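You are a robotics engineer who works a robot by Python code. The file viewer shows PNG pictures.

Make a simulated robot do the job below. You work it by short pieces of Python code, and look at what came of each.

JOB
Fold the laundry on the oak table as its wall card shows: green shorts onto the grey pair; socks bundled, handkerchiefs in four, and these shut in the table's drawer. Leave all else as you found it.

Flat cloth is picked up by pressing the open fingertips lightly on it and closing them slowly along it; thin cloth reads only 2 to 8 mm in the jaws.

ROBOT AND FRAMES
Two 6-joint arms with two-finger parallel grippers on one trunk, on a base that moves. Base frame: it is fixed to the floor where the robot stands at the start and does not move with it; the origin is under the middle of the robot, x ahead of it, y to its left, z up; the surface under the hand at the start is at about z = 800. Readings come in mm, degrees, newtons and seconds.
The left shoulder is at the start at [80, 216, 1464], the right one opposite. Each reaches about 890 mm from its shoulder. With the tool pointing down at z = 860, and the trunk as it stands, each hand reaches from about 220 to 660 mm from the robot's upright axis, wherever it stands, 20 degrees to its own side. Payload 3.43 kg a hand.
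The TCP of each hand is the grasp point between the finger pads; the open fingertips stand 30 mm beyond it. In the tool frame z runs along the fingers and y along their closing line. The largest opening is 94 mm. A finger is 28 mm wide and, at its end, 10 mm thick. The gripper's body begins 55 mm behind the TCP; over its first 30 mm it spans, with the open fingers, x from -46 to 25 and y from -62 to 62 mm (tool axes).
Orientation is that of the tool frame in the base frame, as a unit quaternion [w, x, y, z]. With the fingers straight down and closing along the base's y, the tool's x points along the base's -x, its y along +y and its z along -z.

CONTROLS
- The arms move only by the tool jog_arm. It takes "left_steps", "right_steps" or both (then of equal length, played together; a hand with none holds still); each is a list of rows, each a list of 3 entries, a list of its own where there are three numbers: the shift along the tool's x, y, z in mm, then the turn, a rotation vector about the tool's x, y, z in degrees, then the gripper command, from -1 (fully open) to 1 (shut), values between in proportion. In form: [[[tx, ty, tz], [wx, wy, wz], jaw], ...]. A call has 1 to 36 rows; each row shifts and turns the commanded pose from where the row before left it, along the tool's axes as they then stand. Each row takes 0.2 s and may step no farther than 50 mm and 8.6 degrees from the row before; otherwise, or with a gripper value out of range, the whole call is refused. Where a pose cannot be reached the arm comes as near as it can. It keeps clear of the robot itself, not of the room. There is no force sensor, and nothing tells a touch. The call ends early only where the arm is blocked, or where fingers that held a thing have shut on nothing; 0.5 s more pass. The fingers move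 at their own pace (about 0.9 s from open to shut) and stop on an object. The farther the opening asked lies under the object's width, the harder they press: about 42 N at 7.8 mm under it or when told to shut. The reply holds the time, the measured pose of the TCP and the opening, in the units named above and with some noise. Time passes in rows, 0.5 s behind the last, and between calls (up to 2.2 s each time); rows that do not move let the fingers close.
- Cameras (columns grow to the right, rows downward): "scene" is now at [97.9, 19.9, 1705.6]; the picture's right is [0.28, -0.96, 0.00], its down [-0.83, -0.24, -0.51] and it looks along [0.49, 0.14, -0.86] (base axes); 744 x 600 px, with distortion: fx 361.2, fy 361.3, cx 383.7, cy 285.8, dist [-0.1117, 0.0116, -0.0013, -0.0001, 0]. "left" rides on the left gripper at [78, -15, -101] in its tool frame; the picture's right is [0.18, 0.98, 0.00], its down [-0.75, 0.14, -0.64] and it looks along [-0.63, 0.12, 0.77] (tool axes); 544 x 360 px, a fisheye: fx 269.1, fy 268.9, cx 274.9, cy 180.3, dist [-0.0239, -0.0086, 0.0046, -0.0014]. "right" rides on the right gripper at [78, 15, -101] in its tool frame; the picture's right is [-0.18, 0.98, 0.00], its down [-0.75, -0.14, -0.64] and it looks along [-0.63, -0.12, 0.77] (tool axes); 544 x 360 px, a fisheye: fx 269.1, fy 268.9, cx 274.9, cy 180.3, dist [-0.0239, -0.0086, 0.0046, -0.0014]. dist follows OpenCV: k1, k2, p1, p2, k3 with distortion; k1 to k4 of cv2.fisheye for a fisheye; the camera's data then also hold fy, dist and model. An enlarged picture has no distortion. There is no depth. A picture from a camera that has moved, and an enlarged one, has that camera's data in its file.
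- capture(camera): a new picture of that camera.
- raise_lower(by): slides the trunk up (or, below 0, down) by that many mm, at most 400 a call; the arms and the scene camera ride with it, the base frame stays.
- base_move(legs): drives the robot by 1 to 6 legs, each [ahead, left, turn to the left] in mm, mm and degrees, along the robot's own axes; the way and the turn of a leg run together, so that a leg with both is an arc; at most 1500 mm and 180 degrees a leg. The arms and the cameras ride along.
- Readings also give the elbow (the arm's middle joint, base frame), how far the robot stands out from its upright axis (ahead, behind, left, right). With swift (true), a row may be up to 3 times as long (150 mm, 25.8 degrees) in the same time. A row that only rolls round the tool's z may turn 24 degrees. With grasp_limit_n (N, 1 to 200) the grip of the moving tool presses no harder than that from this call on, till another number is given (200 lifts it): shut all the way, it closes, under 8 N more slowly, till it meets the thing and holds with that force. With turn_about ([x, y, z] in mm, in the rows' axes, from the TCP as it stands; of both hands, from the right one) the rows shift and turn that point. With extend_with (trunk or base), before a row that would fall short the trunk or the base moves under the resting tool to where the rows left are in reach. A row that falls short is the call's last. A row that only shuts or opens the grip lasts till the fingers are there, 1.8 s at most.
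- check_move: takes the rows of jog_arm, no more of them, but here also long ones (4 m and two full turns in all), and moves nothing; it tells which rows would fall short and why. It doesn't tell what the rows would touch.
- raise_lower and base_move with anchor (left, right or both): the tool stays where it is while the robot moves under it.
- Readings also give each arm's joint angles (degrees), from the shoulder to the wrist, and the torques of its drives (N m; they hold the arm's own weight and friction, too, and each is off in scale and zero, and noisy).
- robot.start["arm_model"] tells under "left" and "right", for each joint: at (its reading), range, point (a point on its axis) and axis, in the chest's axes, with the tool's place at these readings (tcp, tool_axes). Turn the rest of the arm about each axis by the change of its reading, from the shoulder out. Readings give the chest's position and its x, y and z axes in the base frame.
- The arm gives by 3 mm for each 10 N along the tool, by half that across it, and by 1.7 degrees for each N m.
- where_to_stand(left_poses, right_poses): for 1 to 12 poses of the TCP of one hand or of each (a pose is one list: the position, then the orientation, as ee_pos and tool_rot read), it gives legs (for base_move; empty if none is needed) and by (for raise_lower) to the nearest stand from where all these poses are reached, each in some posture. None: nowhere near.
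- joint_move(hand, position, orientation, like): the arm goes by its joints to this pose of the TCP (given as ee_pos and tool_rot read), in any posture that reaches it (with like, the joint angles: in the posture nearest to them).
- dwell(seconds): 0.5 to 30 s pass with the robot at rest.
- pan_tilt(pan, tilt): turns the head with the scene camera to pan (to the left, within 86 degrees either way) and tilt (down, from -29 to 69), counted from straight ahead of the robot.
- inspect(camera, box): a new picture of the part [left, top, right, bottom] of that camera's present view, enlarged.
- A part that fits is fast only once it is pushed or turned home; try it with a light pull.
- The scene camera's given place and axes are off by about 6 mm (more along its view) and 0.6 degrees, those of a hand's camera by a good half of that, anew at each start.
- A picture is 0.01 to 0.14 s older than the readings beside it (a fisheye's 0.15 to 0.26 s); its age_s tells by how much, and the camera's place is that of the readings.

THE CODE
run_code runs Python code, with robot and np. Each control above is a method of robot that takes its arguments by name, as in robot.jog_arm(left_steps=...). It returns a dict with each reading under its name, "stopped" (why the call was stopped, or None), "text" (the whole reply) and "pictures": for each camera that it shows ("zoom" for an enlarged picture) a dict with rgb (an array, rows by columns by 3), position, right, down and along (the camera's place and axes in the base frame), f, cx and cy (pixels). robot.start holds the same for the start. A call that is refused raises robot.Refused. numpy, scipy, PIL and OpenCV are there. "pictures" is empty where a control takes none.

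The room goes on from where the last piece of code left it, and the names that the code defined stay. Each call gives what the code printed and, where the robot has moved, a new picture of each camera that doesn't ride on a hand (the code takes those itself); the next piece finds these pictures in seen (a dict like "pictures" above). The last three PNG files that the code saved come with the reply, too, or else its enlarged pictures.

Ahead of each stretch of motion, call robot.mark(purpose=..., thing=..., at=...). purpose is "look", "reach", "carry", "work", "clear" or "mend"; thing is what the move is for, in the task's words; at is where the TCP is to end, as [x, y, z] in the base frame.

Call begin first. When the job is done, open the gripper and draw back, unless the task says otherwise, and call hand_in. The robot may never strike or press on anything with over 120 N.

Request:
begin()

```text
The code runs in /workdir/runs/start0.
clock: 0.0
left_ee_pos: [389.7, 450.5, 1007.1]
left_tool_rot: [-0.001, 0.0, 1.0, 0.001]
left_gripper_width: 94.0
left_joint angles: [37.1, 7.7, 0.0, 107.5, -0.1, -115.3, -37.1]
left_joint torques: [1.95, 9.45, 0.87, 6.65, 0.08, -0.1, -0.1]
left_elbow: [148.0, 267.0, 1110.0]
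right_ee_pos: [552.7, 25.8, 1012.5]
right_tool_rot: [0.0, -0.001, 1.0, 0.0]
right_gripper_width: 94.0
right_joint angles: [-27.1, 30.2, 0.0, 75.0, 0.0, -105.3, 27.0]
right_joint torques: [1.16, 20.19, 0.28, 7.01, 0.35, 0.11, 0.03]
right_elbow: [271.0, -118.0, 1170.0]
trunk travel left (down, up): [-796.0, 44.0]
robot x, y, heading: [1.5, 1.7, -0.1]
stands out: [600.0, 330.0, 510.0, 310.0]
chest position: [0.3, 0.1, 1464.2]
chest axes: [[1.0, 0.0, -0.0002], [0.0, 1.0, -0.0001], [0.0002, 0.0001, 1.0]]
head pan, tilt: [16.3, 59.3]
at 0 s; pictures: scene
```

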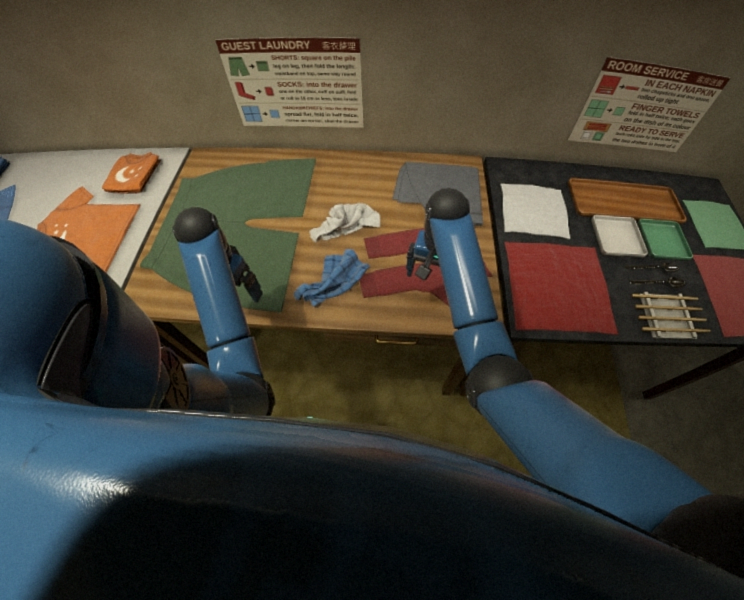

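```python
import os, json
from PIL import Image
print(robot.start.keys())
print(robot.start['arm_model'])
p=robot.start['pictures']['scene']
print({k:v for k,v in p.items() if k!='rgb'})
r=robot.inspect(camera='scene', box=[205,25,375,140])
z=r['pictures']['zoom']; Image.fromarray(z['rgb']).save('card.png')
print(r['text'])
print({k:v for k,v in z.items() if k!='rgb'}, z['rgb'].shape)
r=robot.inspect(camera='scene', box=[125,135,335,345])
z=r['pictures']['zoom']; Image.fromarray(z['rgb']).save('a.png')
r=robot.inspect(camera='scene', box=[285,140,515,360])
z=r['pictures']['zoom']; Image.fromarray(z['rgb']).save('b.png')
```

```text
dict_keys(['stopped', 'text', 'clock', 'left_ee_pos', 'left_tool_rot', 'left_gripper_width', 'left_joint angles', 'left_joint torques', 'left_elbow', 'right_ee_pos', 'right_tool_rot', 'right_gripper_width', 'right_joint angles', 'right_joint torques', 'right_elbow', 'trunk travel left (down, up)', 'robot x, y, heading', 'stands out', 'chest position', 'chest axes', 'head pan, tilt', 'pictures', 'arm_model'])
{'left': {'at': [37.12, 7.73, 0.0, 107.55, -0.14, -115.26, -37.15], 'range': [[-107.0, 107.0], [-66.0, 124.0], [0.0, 0.0], [2.0, 147.0], [-164.0, 164.0], [-115.0, 115.0], [-172.0, 172.0]], 'point': [[79.7, 215.5, 102.1], [79.7, 215.5, 0.2], [91.4, 224.3, -107.5], [147.9, 267.1, -353.9], [233.8, 332.1, -343.9], [389.4, 449.9, -251.7], [389.4, 450.0, -321.7]], 'axis': [[-0.0002, -0.0001, 1.0], [0.6035, -0.7974, 0.0001], [0.0, 0.0, 0.0], [0.6035, -0.7974, 0.0001], [-0.7209, -0.5456, -0.4272], [0.6043, -0.7968, -0.0021], [0.0008, -0.002, 1.0]], 'slides': [False, False, False, False, False, False, False], 'tcp': [389.3, 450.3, -456.7], 'tool_axes': [[-1.0, -0.0006, 0.0008], [-0.0006, 1.0, 0.002], [-0.0008, 0.002, -1.0]]}, 'right': {'at': [-27.06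, 30.24, 0.0, 75.02, 0.02, -105.28, 27.0], 'range': [[-107.0, 107.0], [-66.0, 124.0], [0.0, 0.0], [2.0, 147.0], [-164.0, 164.0], [-115.0, 115.0], [-172.0, 172.0]], 'point': [[79.7, -215.8, 102.1], [79.7, -215.8, 0.2], [128.5, -190.9, -93.7], [270.8, -118.2, -294.2], [366.7, -69.2, -303.2], [552.3, 25.6, -246.3], [552.3, 25.6, -316.3]], 'axis': [[0.0002, 0.0001, -1.0], [0.4548, -0.8906, 0.0], [0.0, 0.0, 0.0], [0.4548, -0.8906, 0.0], [0.8591, 0.4388, 0.2634], [0.4549, -0.8905, -0.0003], [-0.0002, 0.0003, -1.0]], 'slides': [False, False, False, False, False, False, False], 'tcp': [552.2, 25.6, -451.3], 'tool_axes': [[-1.0, -0.0011, 0.0002], [-0.0011, 1.0, 0.0003], [-0.0002, 0.0003, -1.0]]}}
{'position': array([  97.9,   19.9, 1705.6]), 'right': array([ 0.2801, -0.96  ,  0.    ]), 'down': array([-0.8258, -0.241 , -0.5099]), 'along': array([ 0.4895,  0.1428, -0.8603]), 'f': 361.2, 'cx': 383.7, 'cy': 285.8, 'fy': 361.3, 'dist': array([-1.117e-01,  1.160e-02, -1.300e-03, -1.000e-04,  0.000e+00]), 'model': 'radial', 'age_s': 0.027}
3.96 times; it has an f, cx and cy of its own
{'position': array([  97.9,   19.9, 1705.6]), 'right': array([ 0.2801, -0.96  ,  0.    ]), 'down': array([-0.8258, -0.241 , -0.5099]), 'along': array([ 0.4895,  0.1428, -0.8603]), 'f': 1431.1, 'cx': 778.8, 'cy': 1162.4, 'age_s': 0.027} (603, 744, 3)
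at 0 s; pictures: card.png, a.png, b.png
```

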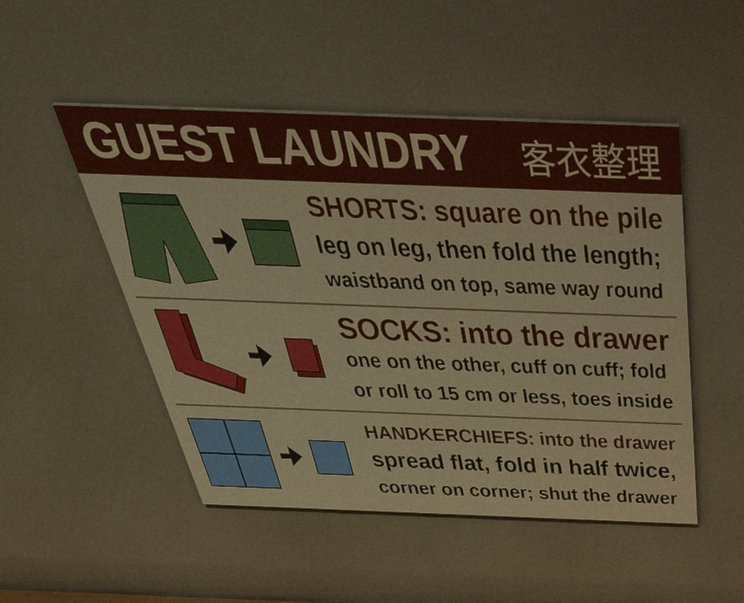

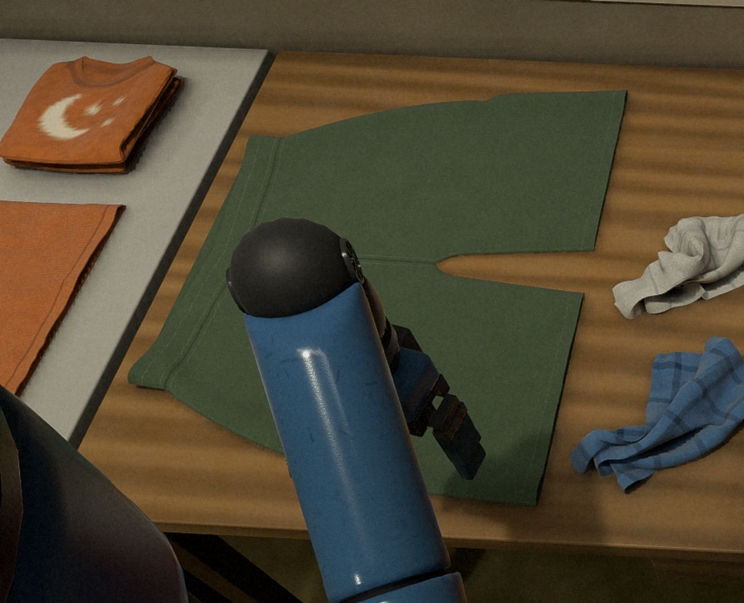

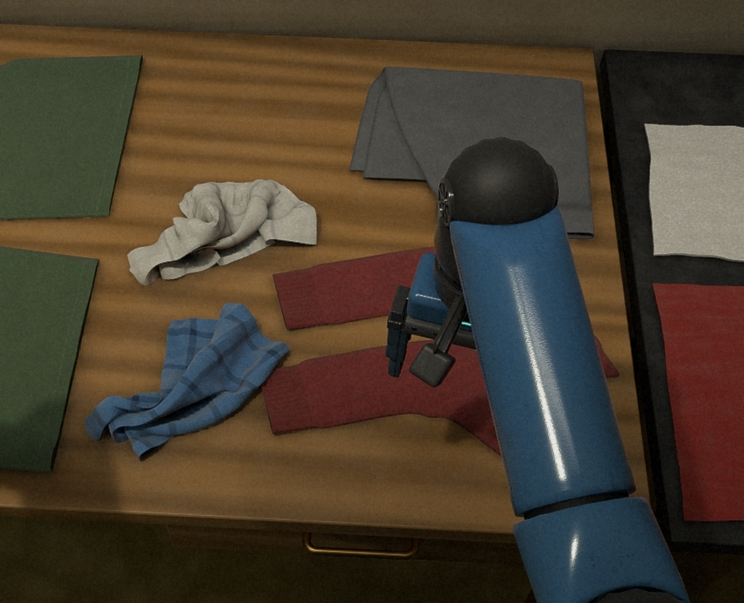

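```python
import cv2
from scipy.spatial.transform import Rotation as Rot
def proj(p, X):
    X=np.asarray(X,float); sh=X.shape[:-1]; X=X.reshape(-1,3)
    d=X-np.asarray(p['position'])
    xc=d@np.asarray(p['right']); yc=d@np.asarray(p['down']); zc=d@np.asarray(p['along'])
    f=p['f']; fy=p.get('fy',f); m=p.get('model',None)
    zz=np.where(zc>1e-6,zc,1e-6)
    x=xc/zz; y=yc/zz
    if m is None or 'dist' not in p:
        pass
    elif 'fish' in m:
        k=p['dist']; r=np.hypot(xc,yc); th=np.arctan2(r,zc)
        thd=th*(1+k[0]*th**2+k[1]*th**4+k[2]*th**6+k[3]*th**8)
        x=xc/np.maximum(r,1e-9)*thd; y=yc/np.maximum(r,1e-9)*thd
        bad=th>1.5; x[bad]=1e3
    else:
        k1,k2,p1,p2,k3=p['dist']; r2=x*x+y*y
        rad=1+k1*r2+k2*r2**2+k3*r2**3
        x,y=x*rad+2*p1*x*y+p2*(r2+2*x*x), y*rad+p1*(r2+2*y*y)+2*p2*x*y
        x[r2>4]=1e3
    return np.stack([f*x+p['cx'],fy*y+p['cy']],-1).reshape(sh+(2,))
def ray(p,uv):
    f=p['f']; fy=p.get('fy',f); m=p.get('model',None)
    K=np.array([[f,0,p['cx']],[0,fy,p['cy']],[0,0,1.]])
    uv=np.asarray(uv,float).reshape(-1,1,2)
    if m is None or 'dist' not in p:
        xy=(uv.reshape(-1,2)-[p['cx'],p['cy']])/[f,fy]
    elif 'fish' in m:
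        xy=cv2.fisheye.undistortPoints(uv,K,np.asarray(p['dist'],float).reshape(4,1)).reshape(-1,2)
    else:
        xy=cv2.undistortPointsIter(uv,K,np.asarray(p['dist'],float),None,None,(3,50,1e-9)).reshape(-1,2) if hasattr(cv2,'undistortPointsIter') else cv2.undistortPoints(uv,K,np.asarray(p['dist'],float)).reshape(-1,2)
    d=xy[:,:1]*np.asarray(p['right'])+xy[:,1:]*np.asarray(p['down'])+np.asarray(p['along'])
    return d/np.linalg.norm(d,axis=1,keepdims=True)
def hit(p,uv,z=800):
    d=ray(p,uv); o=np.asarray(p['position'])
    return o+d*((z-o[2])/d[:,2:3])
def tri(obs):
    A=np.zeros((3,3));b=np.zeros(3)
    for p,uv in obs:
        d=ray(p,uv)[0]; M=np.eye(3)-np.outer(d,d); A+=M; b+=M@np.asarray(p['position'])
    X=np.linalg.solve(A,b)
    return X,[np.round(proj(p,X)-uv,1) for p,uv in obs]
def top(p,x0,x1,y0,y1,z=800,s=1.0,name=None,grid=50,gain=1.0,marks=None):
    # picture: up = +x, left = +y
    W=int((y1-y0)*s);H=int((x1-x0)*s)
    yy=y1-(np.arange(W)+.5)/s; xx=x1-(np.arange(H)+.5)/s
    X,Y=np.meshgrid(xx,yy,indexing='ij')
    uv=proj(p,np.stack([X,Y,np.full_like(X,z)],-1)).astype(np.float32)
    im=cv2.remap(np.ascontiguousarray(p['rgb']),uv[...,0],uv[...,1],cv2.INTER_CUBIC)
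    im=np.clip(im.astype(float)*gain,0,255).astype(np.uint8)
    if grid:
        ov=im.copy()
        for x in range(int(np.ceil(x0/grid))*grid,int(x1)+1,grid):
            v=int((x1-x)*s); cv2.line(ov,(0,v),(W,v),(255,255,255),1)
        for y in range(int(np.ceil(y0/grid))*grid,int(y1)+1,grid):
            u=int((y1-y)*s); cv2.line(ov,(u,0),(u,H),(255,255,255),1)
        im=cv2.addWeighted(im,.8,ov,.2,0)
        for x in range(int(np.ceil(x0/grid))*grid,int(x1)+1,grid):
            v=int((x1-x)*s); cv2.putText(im,str(x),(2,v-2),0,.38,(255,255,0),1)
        for y in range(int(np.ceil(y0/grid))*grid,int(y1)+1,grid):
            u=int((y1-y)*s); cv2.putText(im,str(y),(u-12,11),0,.38,(0,255,255),1)
    if marks is not None:
        for m in marks:
            cv2.drawMarker(im,(int((y1-m[1])*s),int((x1-m[0])*s)),(255,0,255),cv2.MARKER_CROSS,10,1)
    if name: Image.fromarray(im).save(name)
    return im
def cap(c):
    return robot.capture(camera=c)['pictures'][c]
def insp(c,box):
    return robot.inspect(camera=c,box=[int(b) for b in box])['pictures']['zoom']
def save(p,name,sc=1,gain=1.0):
    im=p['rgb'] if isinstance(p,dict) else p
    if sc!=1: im=cv2.resize(np.ascontiguousarray(im),None,fx=sc,fy=sc,interpolation=cv2.INTER_CUBIC)
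    Image.fromarray(np.clip(im.astype(float)*gain,0,255).astype(np.uint8)).save(name)
L0=cap('left');R0=cap('right');S0=cap('scene')
print({k:v for k,v in L0.items() if k!='rgb'})
save(L0,'l.png',2);save(R0,'r.png',2)
Z0=insp('scene',[120,130,520,370])
top(Z0,300,1100,-250,950,s=1.1,name='t.png',gain=1.4);
```

```text
{'position': array([ 313.2,  435.6, 1108. ]), 'right': array([-0.185 ,  0.9827,  0.0019]), 'down': array([0.7541, 0.1408, 0.6415]), 'along': array([ 0.6301,  0.1201, -0.7672]), 'f': 269.1, 'cx': 274.9, 'cy': 180.3, 'fy': 268.9, 'dist': array([-0.0239, -0.0086,  0.0046, -0.0014]), 'model': 'fisheye', 'age_s': 0.195}
at 0 s; pictures: l.png, r.png, t.png
```

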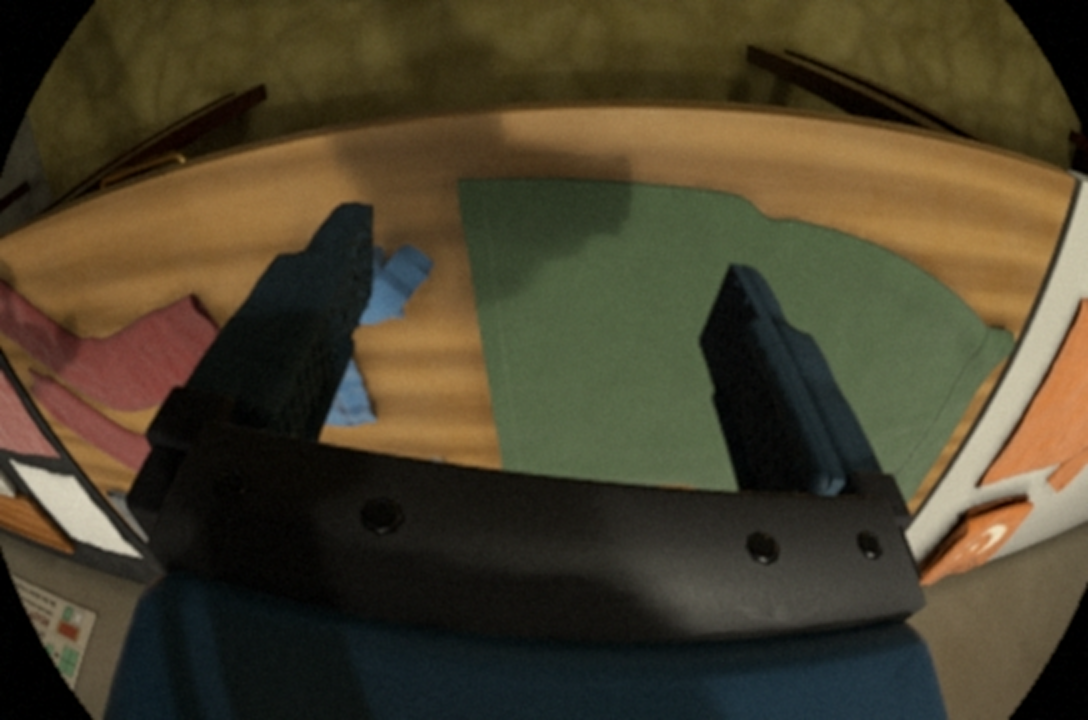

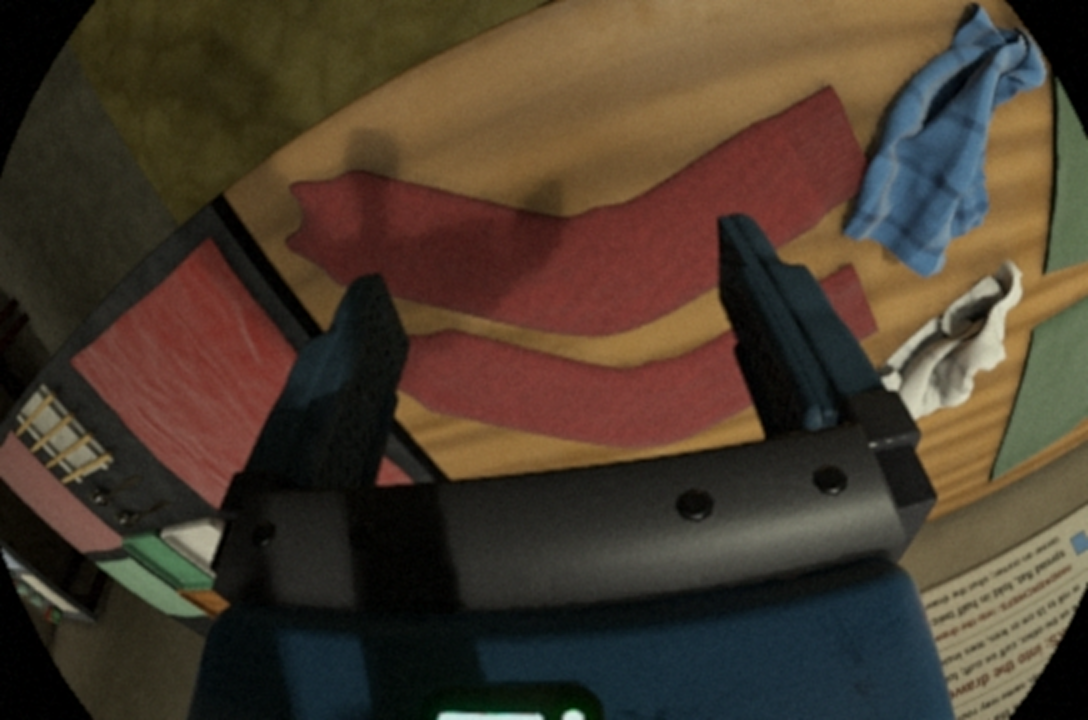

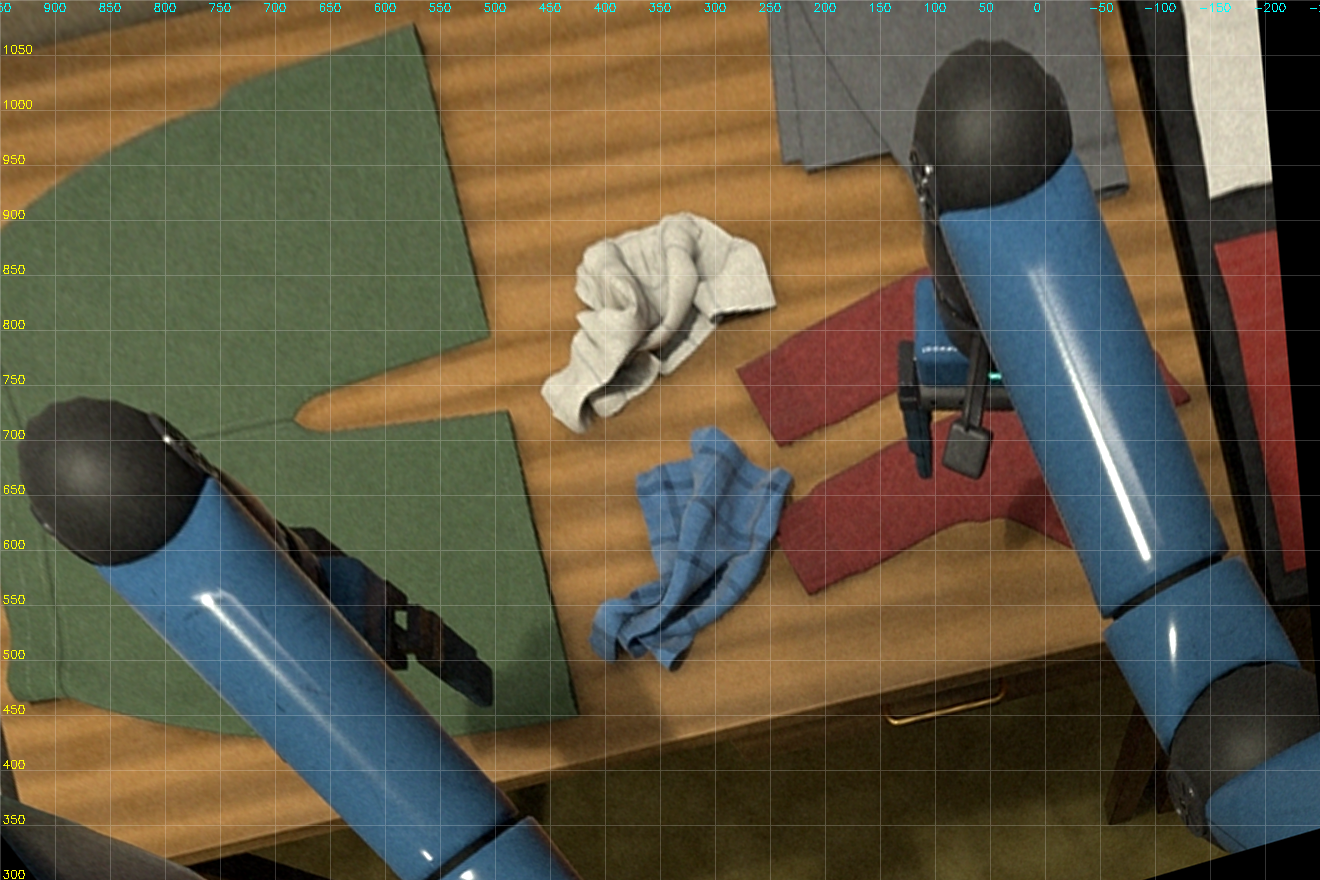

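```python
A=insp('scene',[125,135,335,345]); B=insp('scene',[285,140,515,360])
print(tri([(A,(538,505)),(L0,(230,90.5))]))
print(tri([(B,(272,434)),(R0,(415,43))]))
print(tri([(B,(286,329)),(R0,(426,132))]))
print(tri([(B,(273,274)),(R0,(439,165))]))
print(tri([(A,(626,91)),(R0,(496,240))]))
print(tri([(A,(594,250)),(R0,(517,165))]))
print(hit(B,[(0,508),(515,535),(593,48),(0,22),(650,500)]))
print(hit(A,[(160,527),(740,553),(278,50),(740,71),(75,455)]))
print(hit(L0,[(538,86),(275,55),(111,98),(458,255)]))
print(hit(R0,[(113,97),(277,0),(222,238)]))
C=insp('scene',[350,300,450,375]); save(C,'c.png',gain=2)
D=insp('scene',[380,145,500,245]); save(D,'d.png',gain=1.5)
top(S0,200,1300,-350,1150,s=.9,name='t.png',gain=1.4,grid=100);
```

```text
(array([431.36034146, 406.87747174, 829.80814191]), [array([-1.7,  6.1]), array([-0.8,  5.6])])
(array([550.84292362, 209.40067716, 801.06108584]), [array([2.4, 5.7]), array([3.7, 3.7])])
(array([700.76068914, 245.61398027, 778.59047092]), [array([-0.9,  3.8]), array([0.4, 2.8])])
(array([775.99059308, 286.9795204 , 776.04841809]), [array([-1.7,  3.1]), array([-0.3,  2.3])])
(array([1073.33044873,  575.0294722 ,  798.44208247]), [array([-1.7,  1.9]), array([-0.5,  1.1])])
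(array([791.79397266, 504.01572661, 796.20883473]), [array([-1.1,  2.6]), array([-0.1,  1.6])])
[[ 396.65724147  455.62353512  800.        ]
 [ 515.32338529  -57.32405912  800.        ]
 [1268.18549997  -27.52727777  800.        ]
 [1086.20254876  792.99244356  800.        ]
 [ 592.60501717 -183.84009453  800.        ]]
[[ 316.29491704  787.79550424  800.        ]
 [ 457.38243456  199.74415308  800.        ]
 [1016.61934021 1087.63877305  800.        ]
 [1160.11914759  433.66566197  800.        ]
 [ 364.59143106  928.96695249  800.        ]]
[[ 269.77441113  897.10051675  800.        ]
 [ 383.23496386  449.48398199  800.        ]
 [ 462.18379193  234.36309934  800.        ]
 [ 731.58306519 1010.69868699  800.        ]]
[[ 542.08708339 -200.629823    800.        ]
 [ 480.90264474   42.67572945  800.        ]
 [ 855.86806853 -132.51609823  800.        ]]
at 0 s; pictures: c.png, d.png, t.png
```

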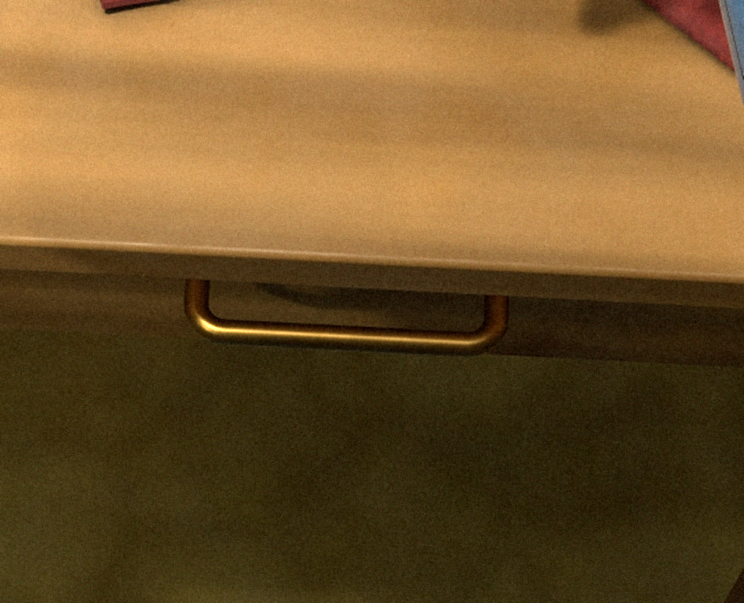

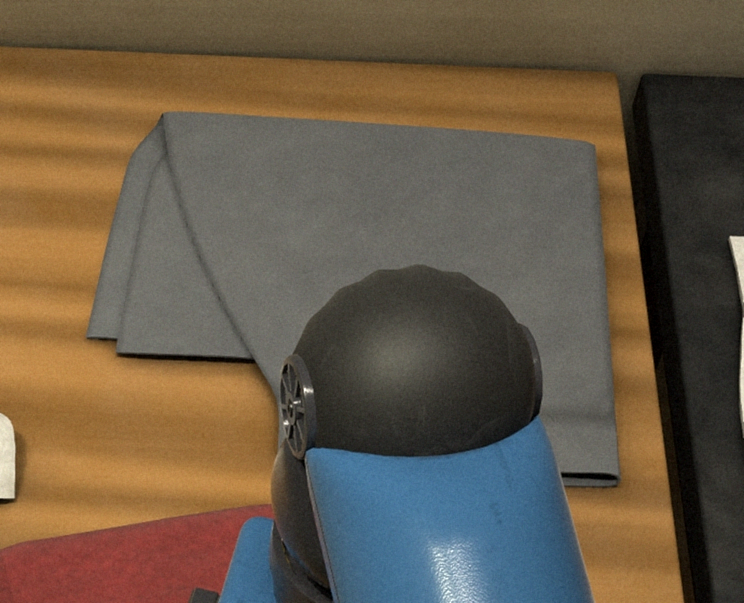

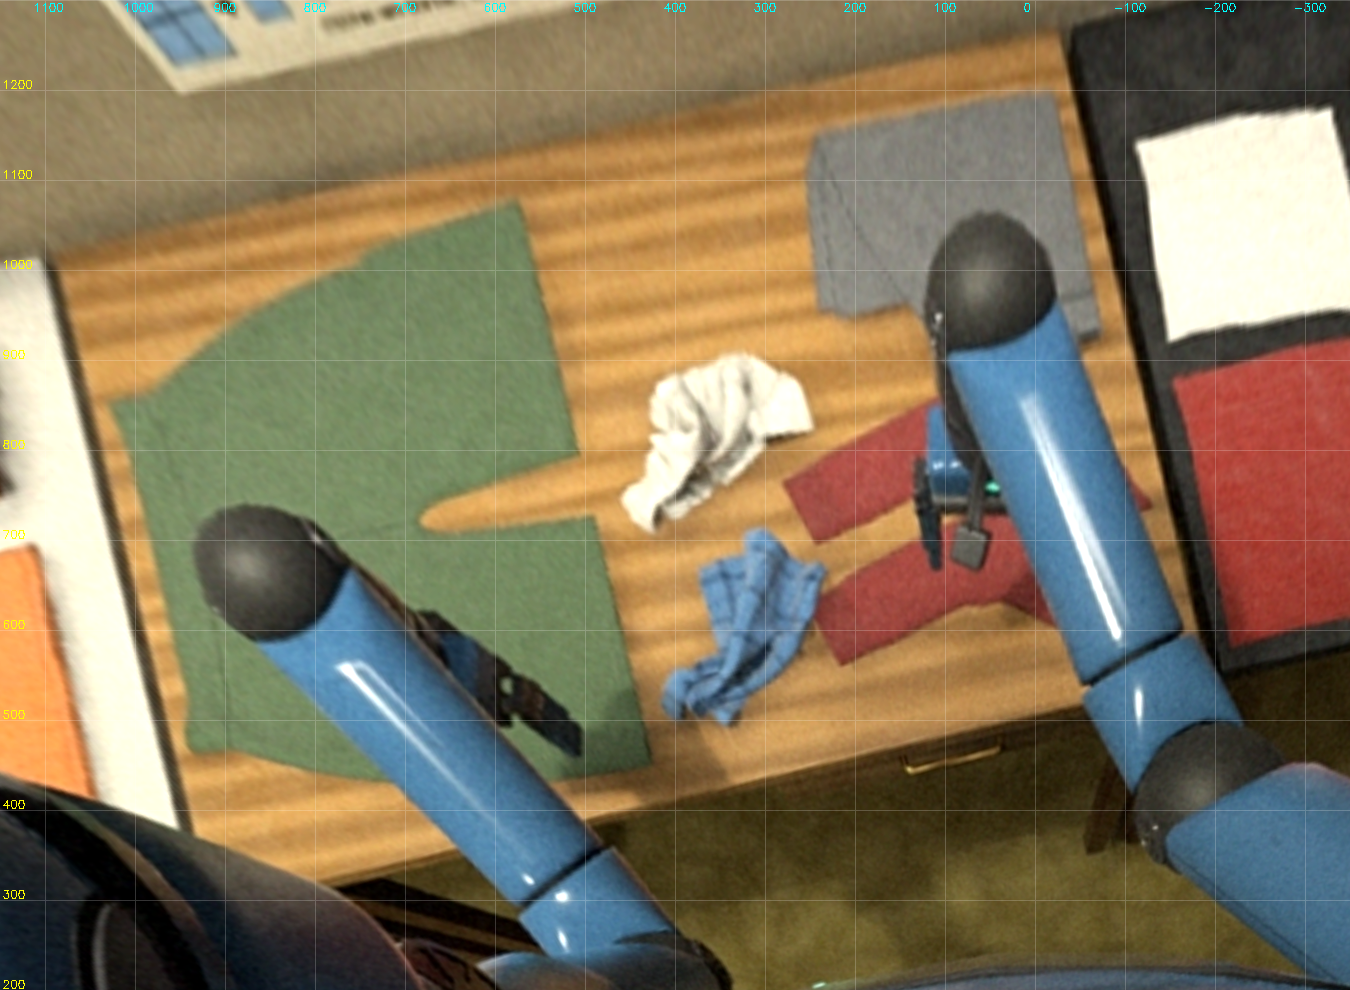

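```python
pts=np.vstack([hit(B,[(0,508),(515,535)]),hit(A,[(160,527),(740,553)])])
k=np.polyfit(pts[:,1],pts[:,0],1); print(np.degrees(np.arctan(-k[0])))
pts=np.vstack([hit(B,[(593,48),(0,22)]),hit(A,[(278,50),(740,71)])])
k=np.polyfit(pts[:,1],pts[:,0],1); print(np.degrees(np.arctan(-k[0])))
TH=np.radians(13.2)
RT=Rot.from_euler('z',TH).as_matrix()
def W(p): return np.asarray(p,float)@RT.T     # table -> world
def T(p): return np.asarray(p,float)@RT       # world -> table
def toT(p):
    q=dict(p)
    for k in ('position','right','down','along'): q[k]=T(p[k])
    return q
R_DOWN=np.diag([-1.,1,-1])
def ori(yaw=0,tilt=0,tdir=None):
    # table frame. yaw: turn about vertical from 'closing along v'. tilt: fingers lean toward direction tdir (default yaw)
    if tdir is None: tdir=yaw
    a=np.radians(tdir); ax=np.array([np.sin(a),-np.cos(a),0])
    return Rot.from_rotvec(ax*np.radians(tilt)).as_matrix()@Rot.from_euler('z',yaw,degrees=True).as_matrix()@R_DOWN
def quatW(Rt):
    x,y,z,w=Rot.from_matrix(RT@Rt).as_quat(); return [float(w),float(x),float(y),float(z)]
def poseW(p,Rt): return [float(a) for a in W(p)]+quatW(Rt)
print(ori(0,30))
for u in (950,1000,1050,1100,1150,1200):
    for tilt in (0,30):
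        try:
            r=robot.where_to_stand(right_poses=[poseW([u,200,830],ori(0,tilt))],left_poses=[poseW([u,500,830],ori(0,tilt))])
            print(u,tilt,r['text'])
        except Exception as e: print(u,tilt,e)
E=insp('scene',[130,300,300,440]); save(E,'c.png',gain=3)
F=insp('scene',[420,310,744,520]); save(F,'d.png',gain=3)
top(toT(S0),450,1270,-400,900,s=1.05,name='t.png',gain=1.3,grid=50);
```

```text
13.27245804179763
12.614384933430768
[[-0.8660254  0.         0.5      ]
 [ 0.         1.         0.       ]
 [-0.5        0.        -0.8660254]]
950 0 legs: [[300.0, 300.0, 0.0], [0.0, 0.0, 15.0]]
by: -200.0
950 30 legs: [[225.0, 375.0, 0.0]]
by: -300.0
1000 0 legs: None
by: None
1000 30 legs: [[300.0, 300.0, 0.0], [0.0, 0.0, 15.0]]
by: -200.0
1050 0 legs: None
by: None
1050 30 legs: [[300.0, 300.0, 0.0], [0.0, 0.0, 15.0]]
by: -400.0
1100 0 legs: None
by: None
1100 30 legs: [[300.0, 300.0, 0.0], [0.0, 0.0, 15.0]]
by: -400.0
1150 0 legs: None
by: None
1150 30 legs: None
by: None
1200 0 legs: None
by: None
1200 30 legs: None
by: None
at 0 s; pictures: scene, c.png, d.png, t.png
```

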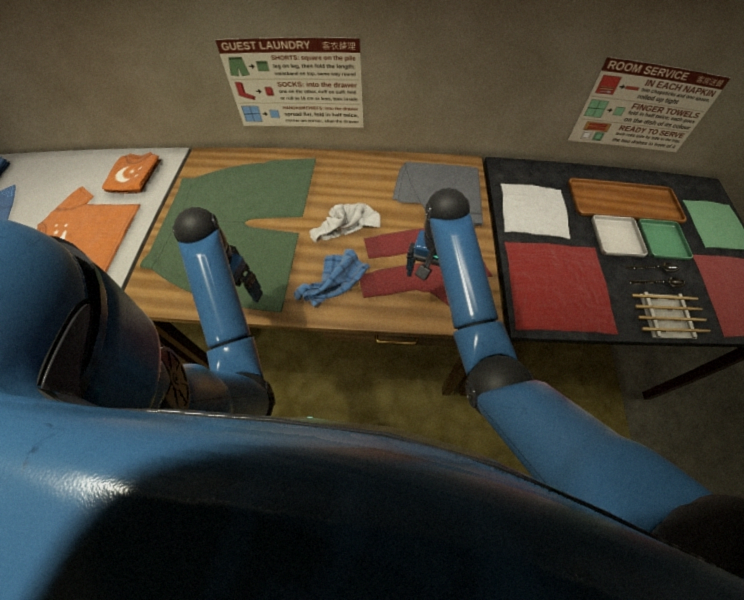

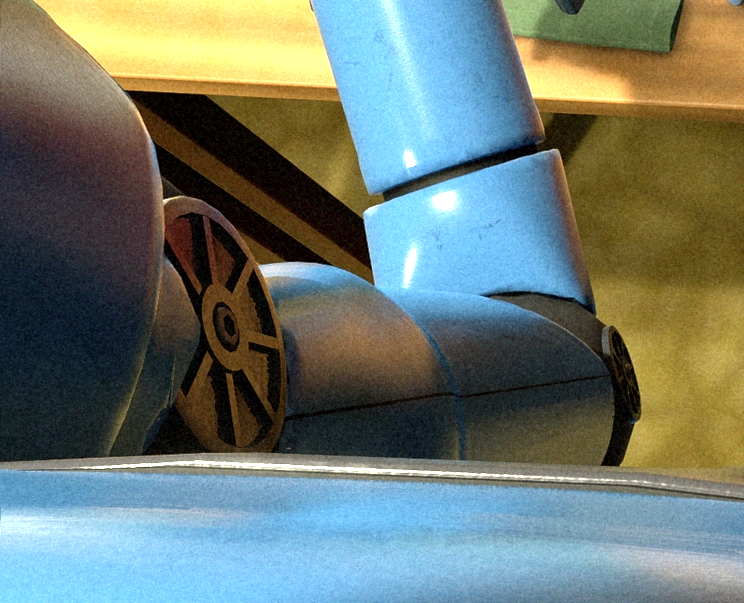

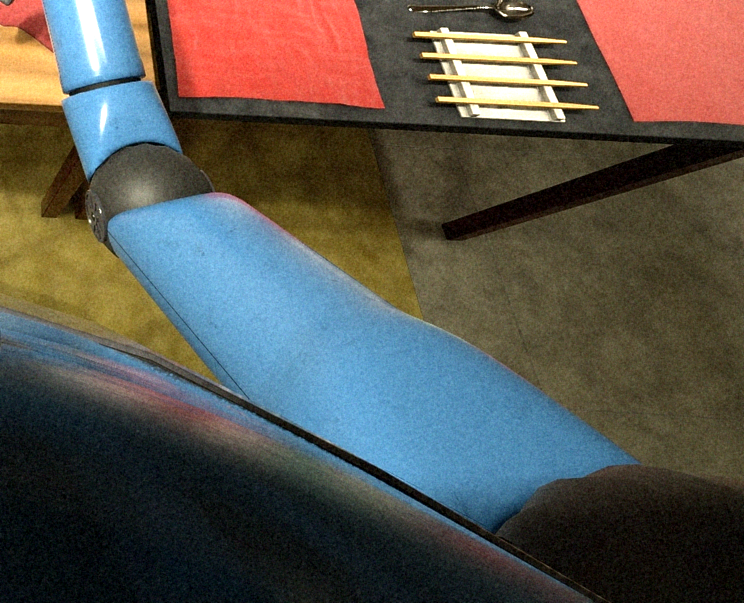

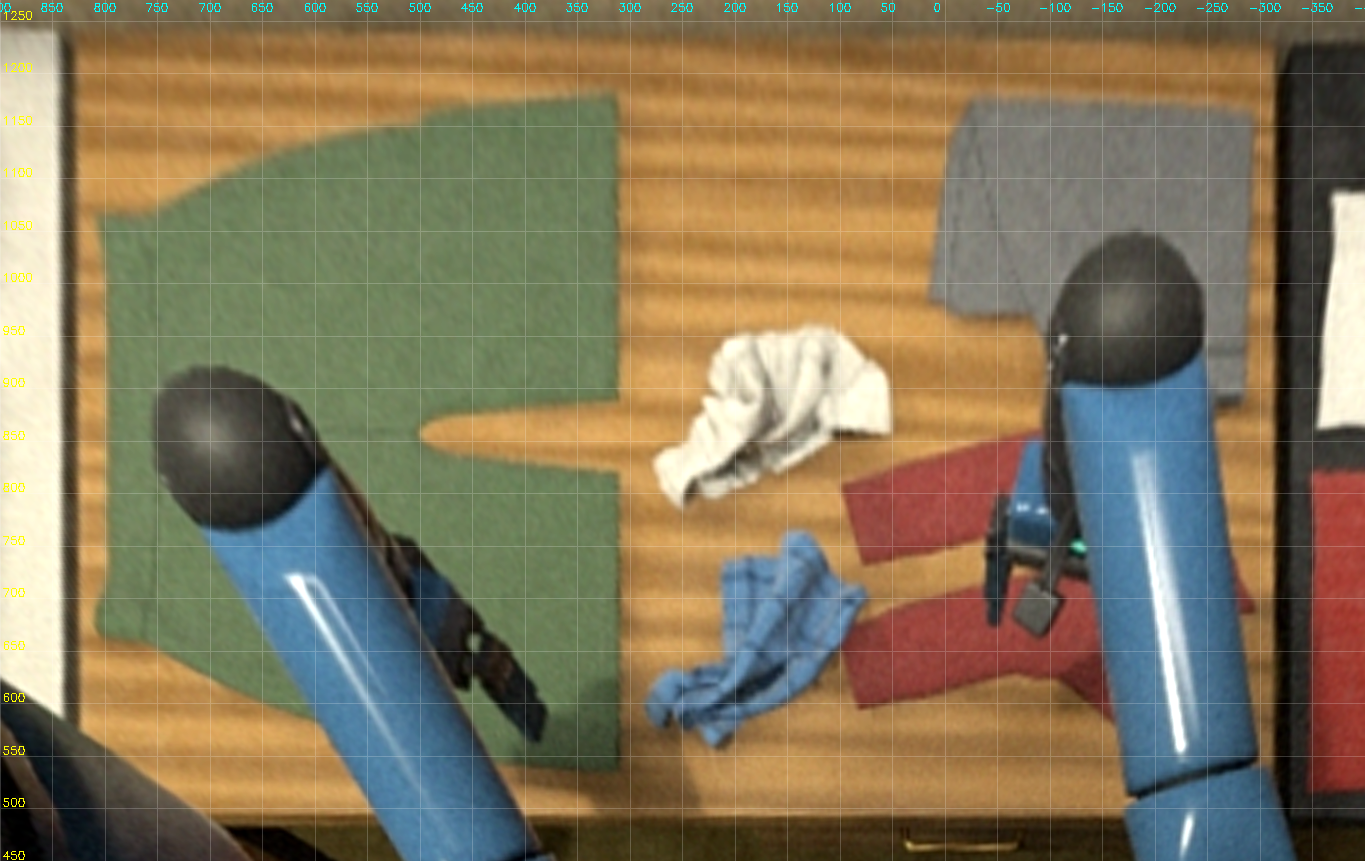

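```python
def stand(lp,rp):
    kw={}
    if lp: kw['left_poses']=lp
    if rp: kw['right_poses']=rp
    r=robot.where_to_stand(**kw)
    if r['legs']: 
        l=np.array(r['legs']); return np.round(T([l[0,0],l[0,1],0])[:2]), l[:,2].sum()-13.2, r['by']
    return r['legs'],r['by']
for vc in (-150,0,150):
  for u in (950,1000,1050,1100,1150,1200):
    print(vc,u,stand([poseW([u,vc+150,830],ori(0,0))],[poseW([u,vc-150,830],ori(0,0))]),stand([poseW([u,vc+150,830],ori(0,35))],[poseW([u,vc-150,830],ori(0,35))]))
print(T(hit(F,[(45,217),(452,238),(80,217)],0)))
print(T(hit(L0,[(131,43),(375,23),(393,25)],0)))
```

```text
-150 950 (None, None) (array([309.,   5.]), np.float64(-13.2), -300.0)
-150 1000 (None, None) (array([309.,   5.]), np.float64(-13.2), -400.0)
-150 1050 (None, None) (array([309.,   5.]), np.float64(-13.2), -400.0)
-150 1100 (None, None) (array([326.,  78.]), np.float64(-13.2), -400.0)
-150 1150 (None, None) (None, None)
-150 1200 (None, None) (None, None)
0 950 (array([343., 151.]), np.float64(-13.2), -200.0) (array([326.,  78.]), np.float64(-13.2), -200.0)
0 1000 (None, None) (array([343., 151.]), np.float64(-13.2), -300.0)
0 1050 (None, None) (array([309.,   5.]), np.float64(1.8000000000000007), -400.0)
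0 1100 (None, None) (array([343., 151.]), np.float64(-13.2), -400.0)
0 1150 (None, None) (None, None)
0 1200 (None, None) (None, None)
150 950 (array([343., 151.]), np.float64(1.8000000000000007), -200.0) (array([343., 151.]), np.float64(-13.2), -200.0)
150 1000 (array([326.,  78.]), np.float64(1.8000000000000007), -300.0) (array([343., 151.]), np.float64(-13.2), -300.0)
150 1050 (None, None) (array([343., 151.]), np.float64(1.8000000000000007), -300.0)
150 1100 (None, None) (array([361., 224.]), np.float64(1.8000000000000007), -400.0)
150 1150 (None, None) (array([361., 224.]), np.float64(1.8000000000000007), -400.0)
150 1200 (None, None) (None, None)
[[ 5.26740310e+02 -2.64188602e+02  0.00000000e+00]
 [ 5.29368888e+02 -1.28177992e+03 -2.27373675e-13]
 [ 5.31509900e+02 -3.53243663e+02  0.00000000e+00]]
[[ 514.00490397 -283.70588499    0.        ]
 [ 506.96389862  761.56259974    0.        ]
 [ 505.49181289  844.96337883    0.        ]]
at 0 s; pictures: scene
```

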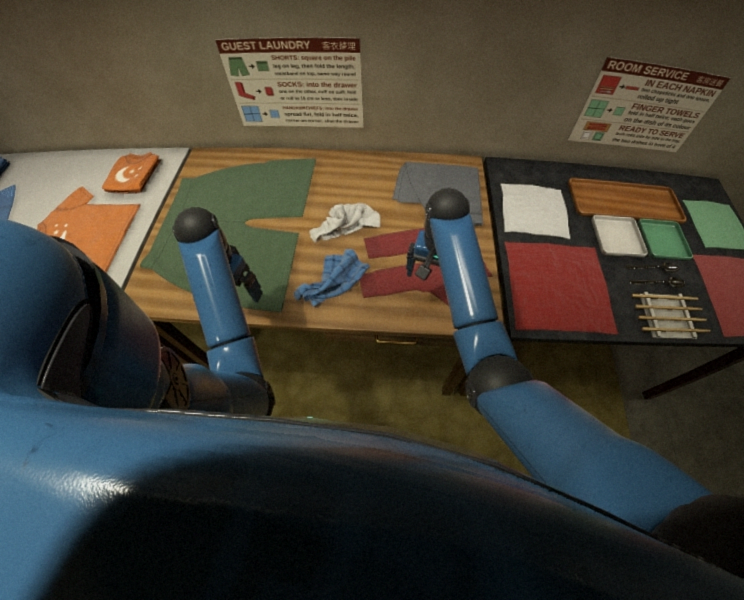

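```python
def qW(Rw):
    x,y,z,w=Rot.from_matrix(Rw).as_quat(); return [float(w),float(x),float(y),float(z)]
for y in (-600,-400,-200,0,200,400):
    out=[]
    for x in (1000,1100,1200,1300):
        r=robot.where_to_stand(left_poses=[[x,y+216,1250]+qW(ori(0,90))],right_poses=[[x,y-216,1250]+qW(ori(0,90))])
        out.append((r['legs'],r['by']))
    print(y,out)
for x in (-300,-600,-900):
    r=robot.where_to_stand(left_poses=[[x+500,216,900]+qW(ori(0,0))],right_poses=[[x+500,-216,900]+qW(ori(0,0))]); print(x,r['legs'],r['by'])
for y in (-600,-900,-1200):
    r=robot.where_to_stand(left_poses=[[300,y+216,900]+qW(ori(0,0))],right_poses=[[300,y-216,900]+qW(ori(0,0))]); print(y,r['legs'],r['by'])
```

```text
-600 [([[225.0, -375.0, 0.0]], -200.0), ([[300.0, -450.0, 0.0]], -100.0), ([[375.0, -525.0, 0.0]], -200.0), ([[525.0, -750.0, 0.0]], -100.0)]
-400 [([[225.0, -225.0, 0.0]], -100.0), ([[300.0, -450.0, 0.0]], -100.0), ([[450.0, -600.0, 0.0]], 0.0), ([[525.0, -675.0, 0.0], [0.0, 0.0, 15.0]], -200.0)]
-200 [([[225.0, -150.0, 0.0]], 0.0), ([[375.0, -525.0, 0.0]], -200.0), (None, None), (None, None)]
0 [([[225.0, 0.0, 0.0]], 0.0), ([[300.0, 75.0, 0.0]], -100.0), ([[300.0, 75.0, 0.0]], -200.0), (None, None)]
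200 [([[225.0, 150.0, 0.0]], 0.0), ([[300.0, 75.0, 0.0]], -100.0), ([[300.0, 150.0, 0.0]], -200.0), (None, None)]
400 [([[300.0, 150.0, 0.0]], 0.0), ([[300.0, 225.0, 0.0]], -200.0), (None, None), (None, None)]
-300 [] 0.0
-600 [[-150.0, 0.0, 0.0]] 0.0
-900 None None
-600 [[0.0, -375.0, 0.0]] 0.0
-900 [[0.0, -675.0, 0.0]] 0.0
-1200 [[0.0, -975.0, 0.0]] 0.0
at 0 s; pictures: scene
```

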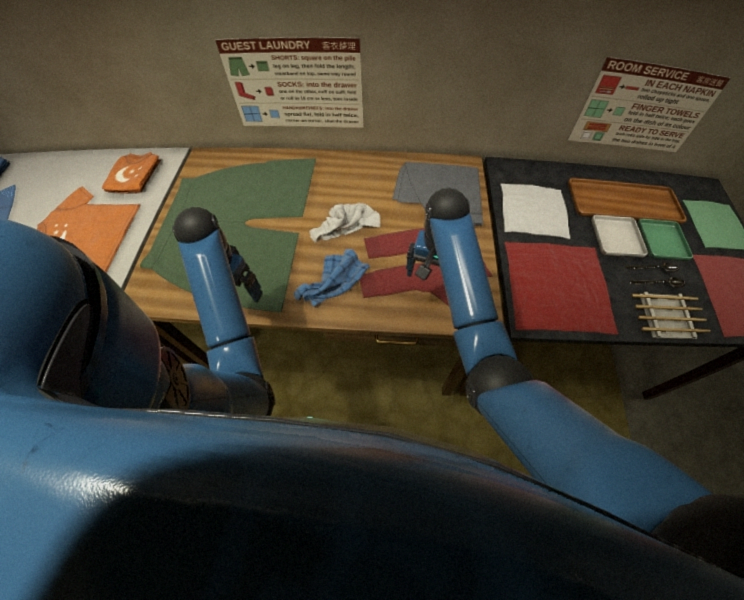

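```python
z1=insp('left',[330,110,450,250]); save(z1,'c.png',gain=2.2)
z2=insp('left',[100,85,220,225]); save(z2,'d.png',gain=2.2)
st=robot.start
def Rof(q): return Rot.from_quat([q[1],q[2],q[3],q[0]]).as_matrix()
def toTool(p,pos,q):
    R=Rof(q); o=dict(p); o['position']=(np.asarray(p['position'])-pos)@R
    for k in ('right','down','along'): o[k]=np.asarray(p[k])@R
    return o
z1t=toTool(z1,np.array(st['left_ee_pos']),st['left_tool_rot']); z2t=toTool(z2,np.array(st['left_ee_pos']),st['left_tool_rot'])
# rectified views of the two pad planes (x across, z down)
ims=[]
for zt,y in ((z1t,47),(z2t,-47)):
    xs=np.linspace(-40,40,480); zs=np.linspace(-40,50,540)
    X,Z=np.meshgrid(xs,zs)
    uv=proj(zt,np.stack([X,np.full_like(X,y),Z],-1)).astype(np.float32)
    im=np.clip(cv2.remap(np.ascontiguousarray(zt['rgb']),uv[...,0],uv[...,1],cv2.INTER_LINEAR)*2.5,0,255).astype(np.uint8)
    for x in range(-40,41,10): cv2.line(im,(int((x+40)*6),0),(int((x+40)*6),540),(255,255,0) if x==0 else (120,120,120),1)
    for z in range(-40,51,10): cv2.line(im,(0,int((z+40)*6)),(480,int((z+40)*6)),(255,255,0) if z==0 else (120,120,120),1)
    ims.append(im)
Image.fromarray(np.hstack(ims)).save('t.png')
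```

```text
at 0 s; pictures: c.png, d.png, t.png
```

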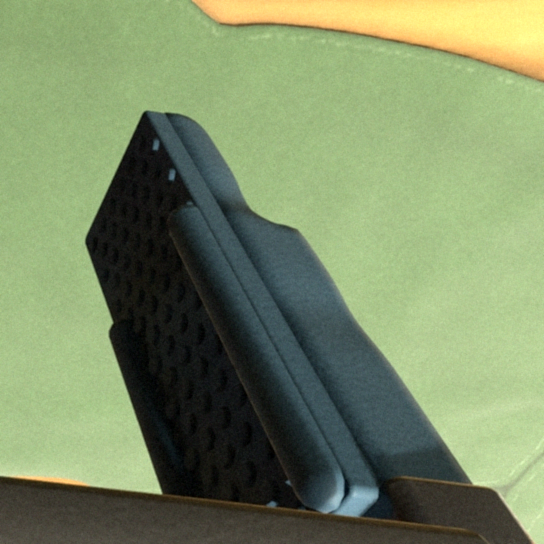

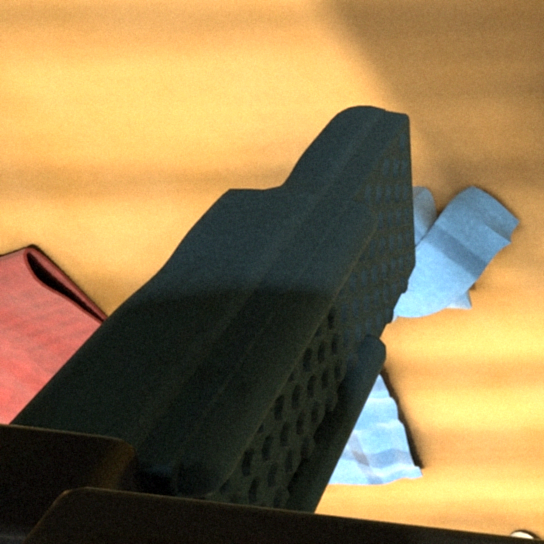

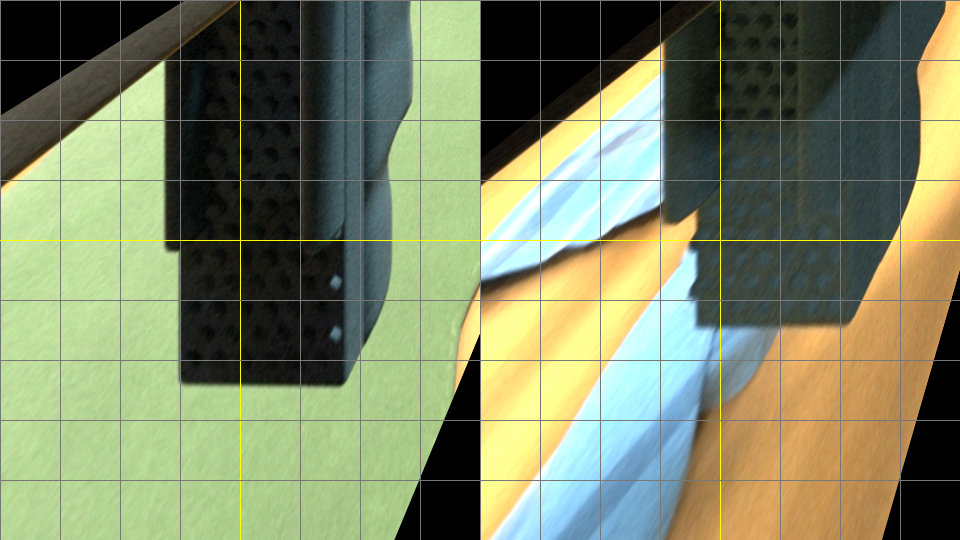

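```python
a=top(toT(L0),440,900,100,860,s=1.5,gain=1.2,name='c.png')
b=top(toT(R0),440,1000,-380,340,s=1.5,gain=1.2,name='d.png')
c=top(toT(A),440,1240,200,860,s=1.4,gain=1.5,name='t.png')
```

```text
at 0 s; pictures: c.png, d.png, t.png
```

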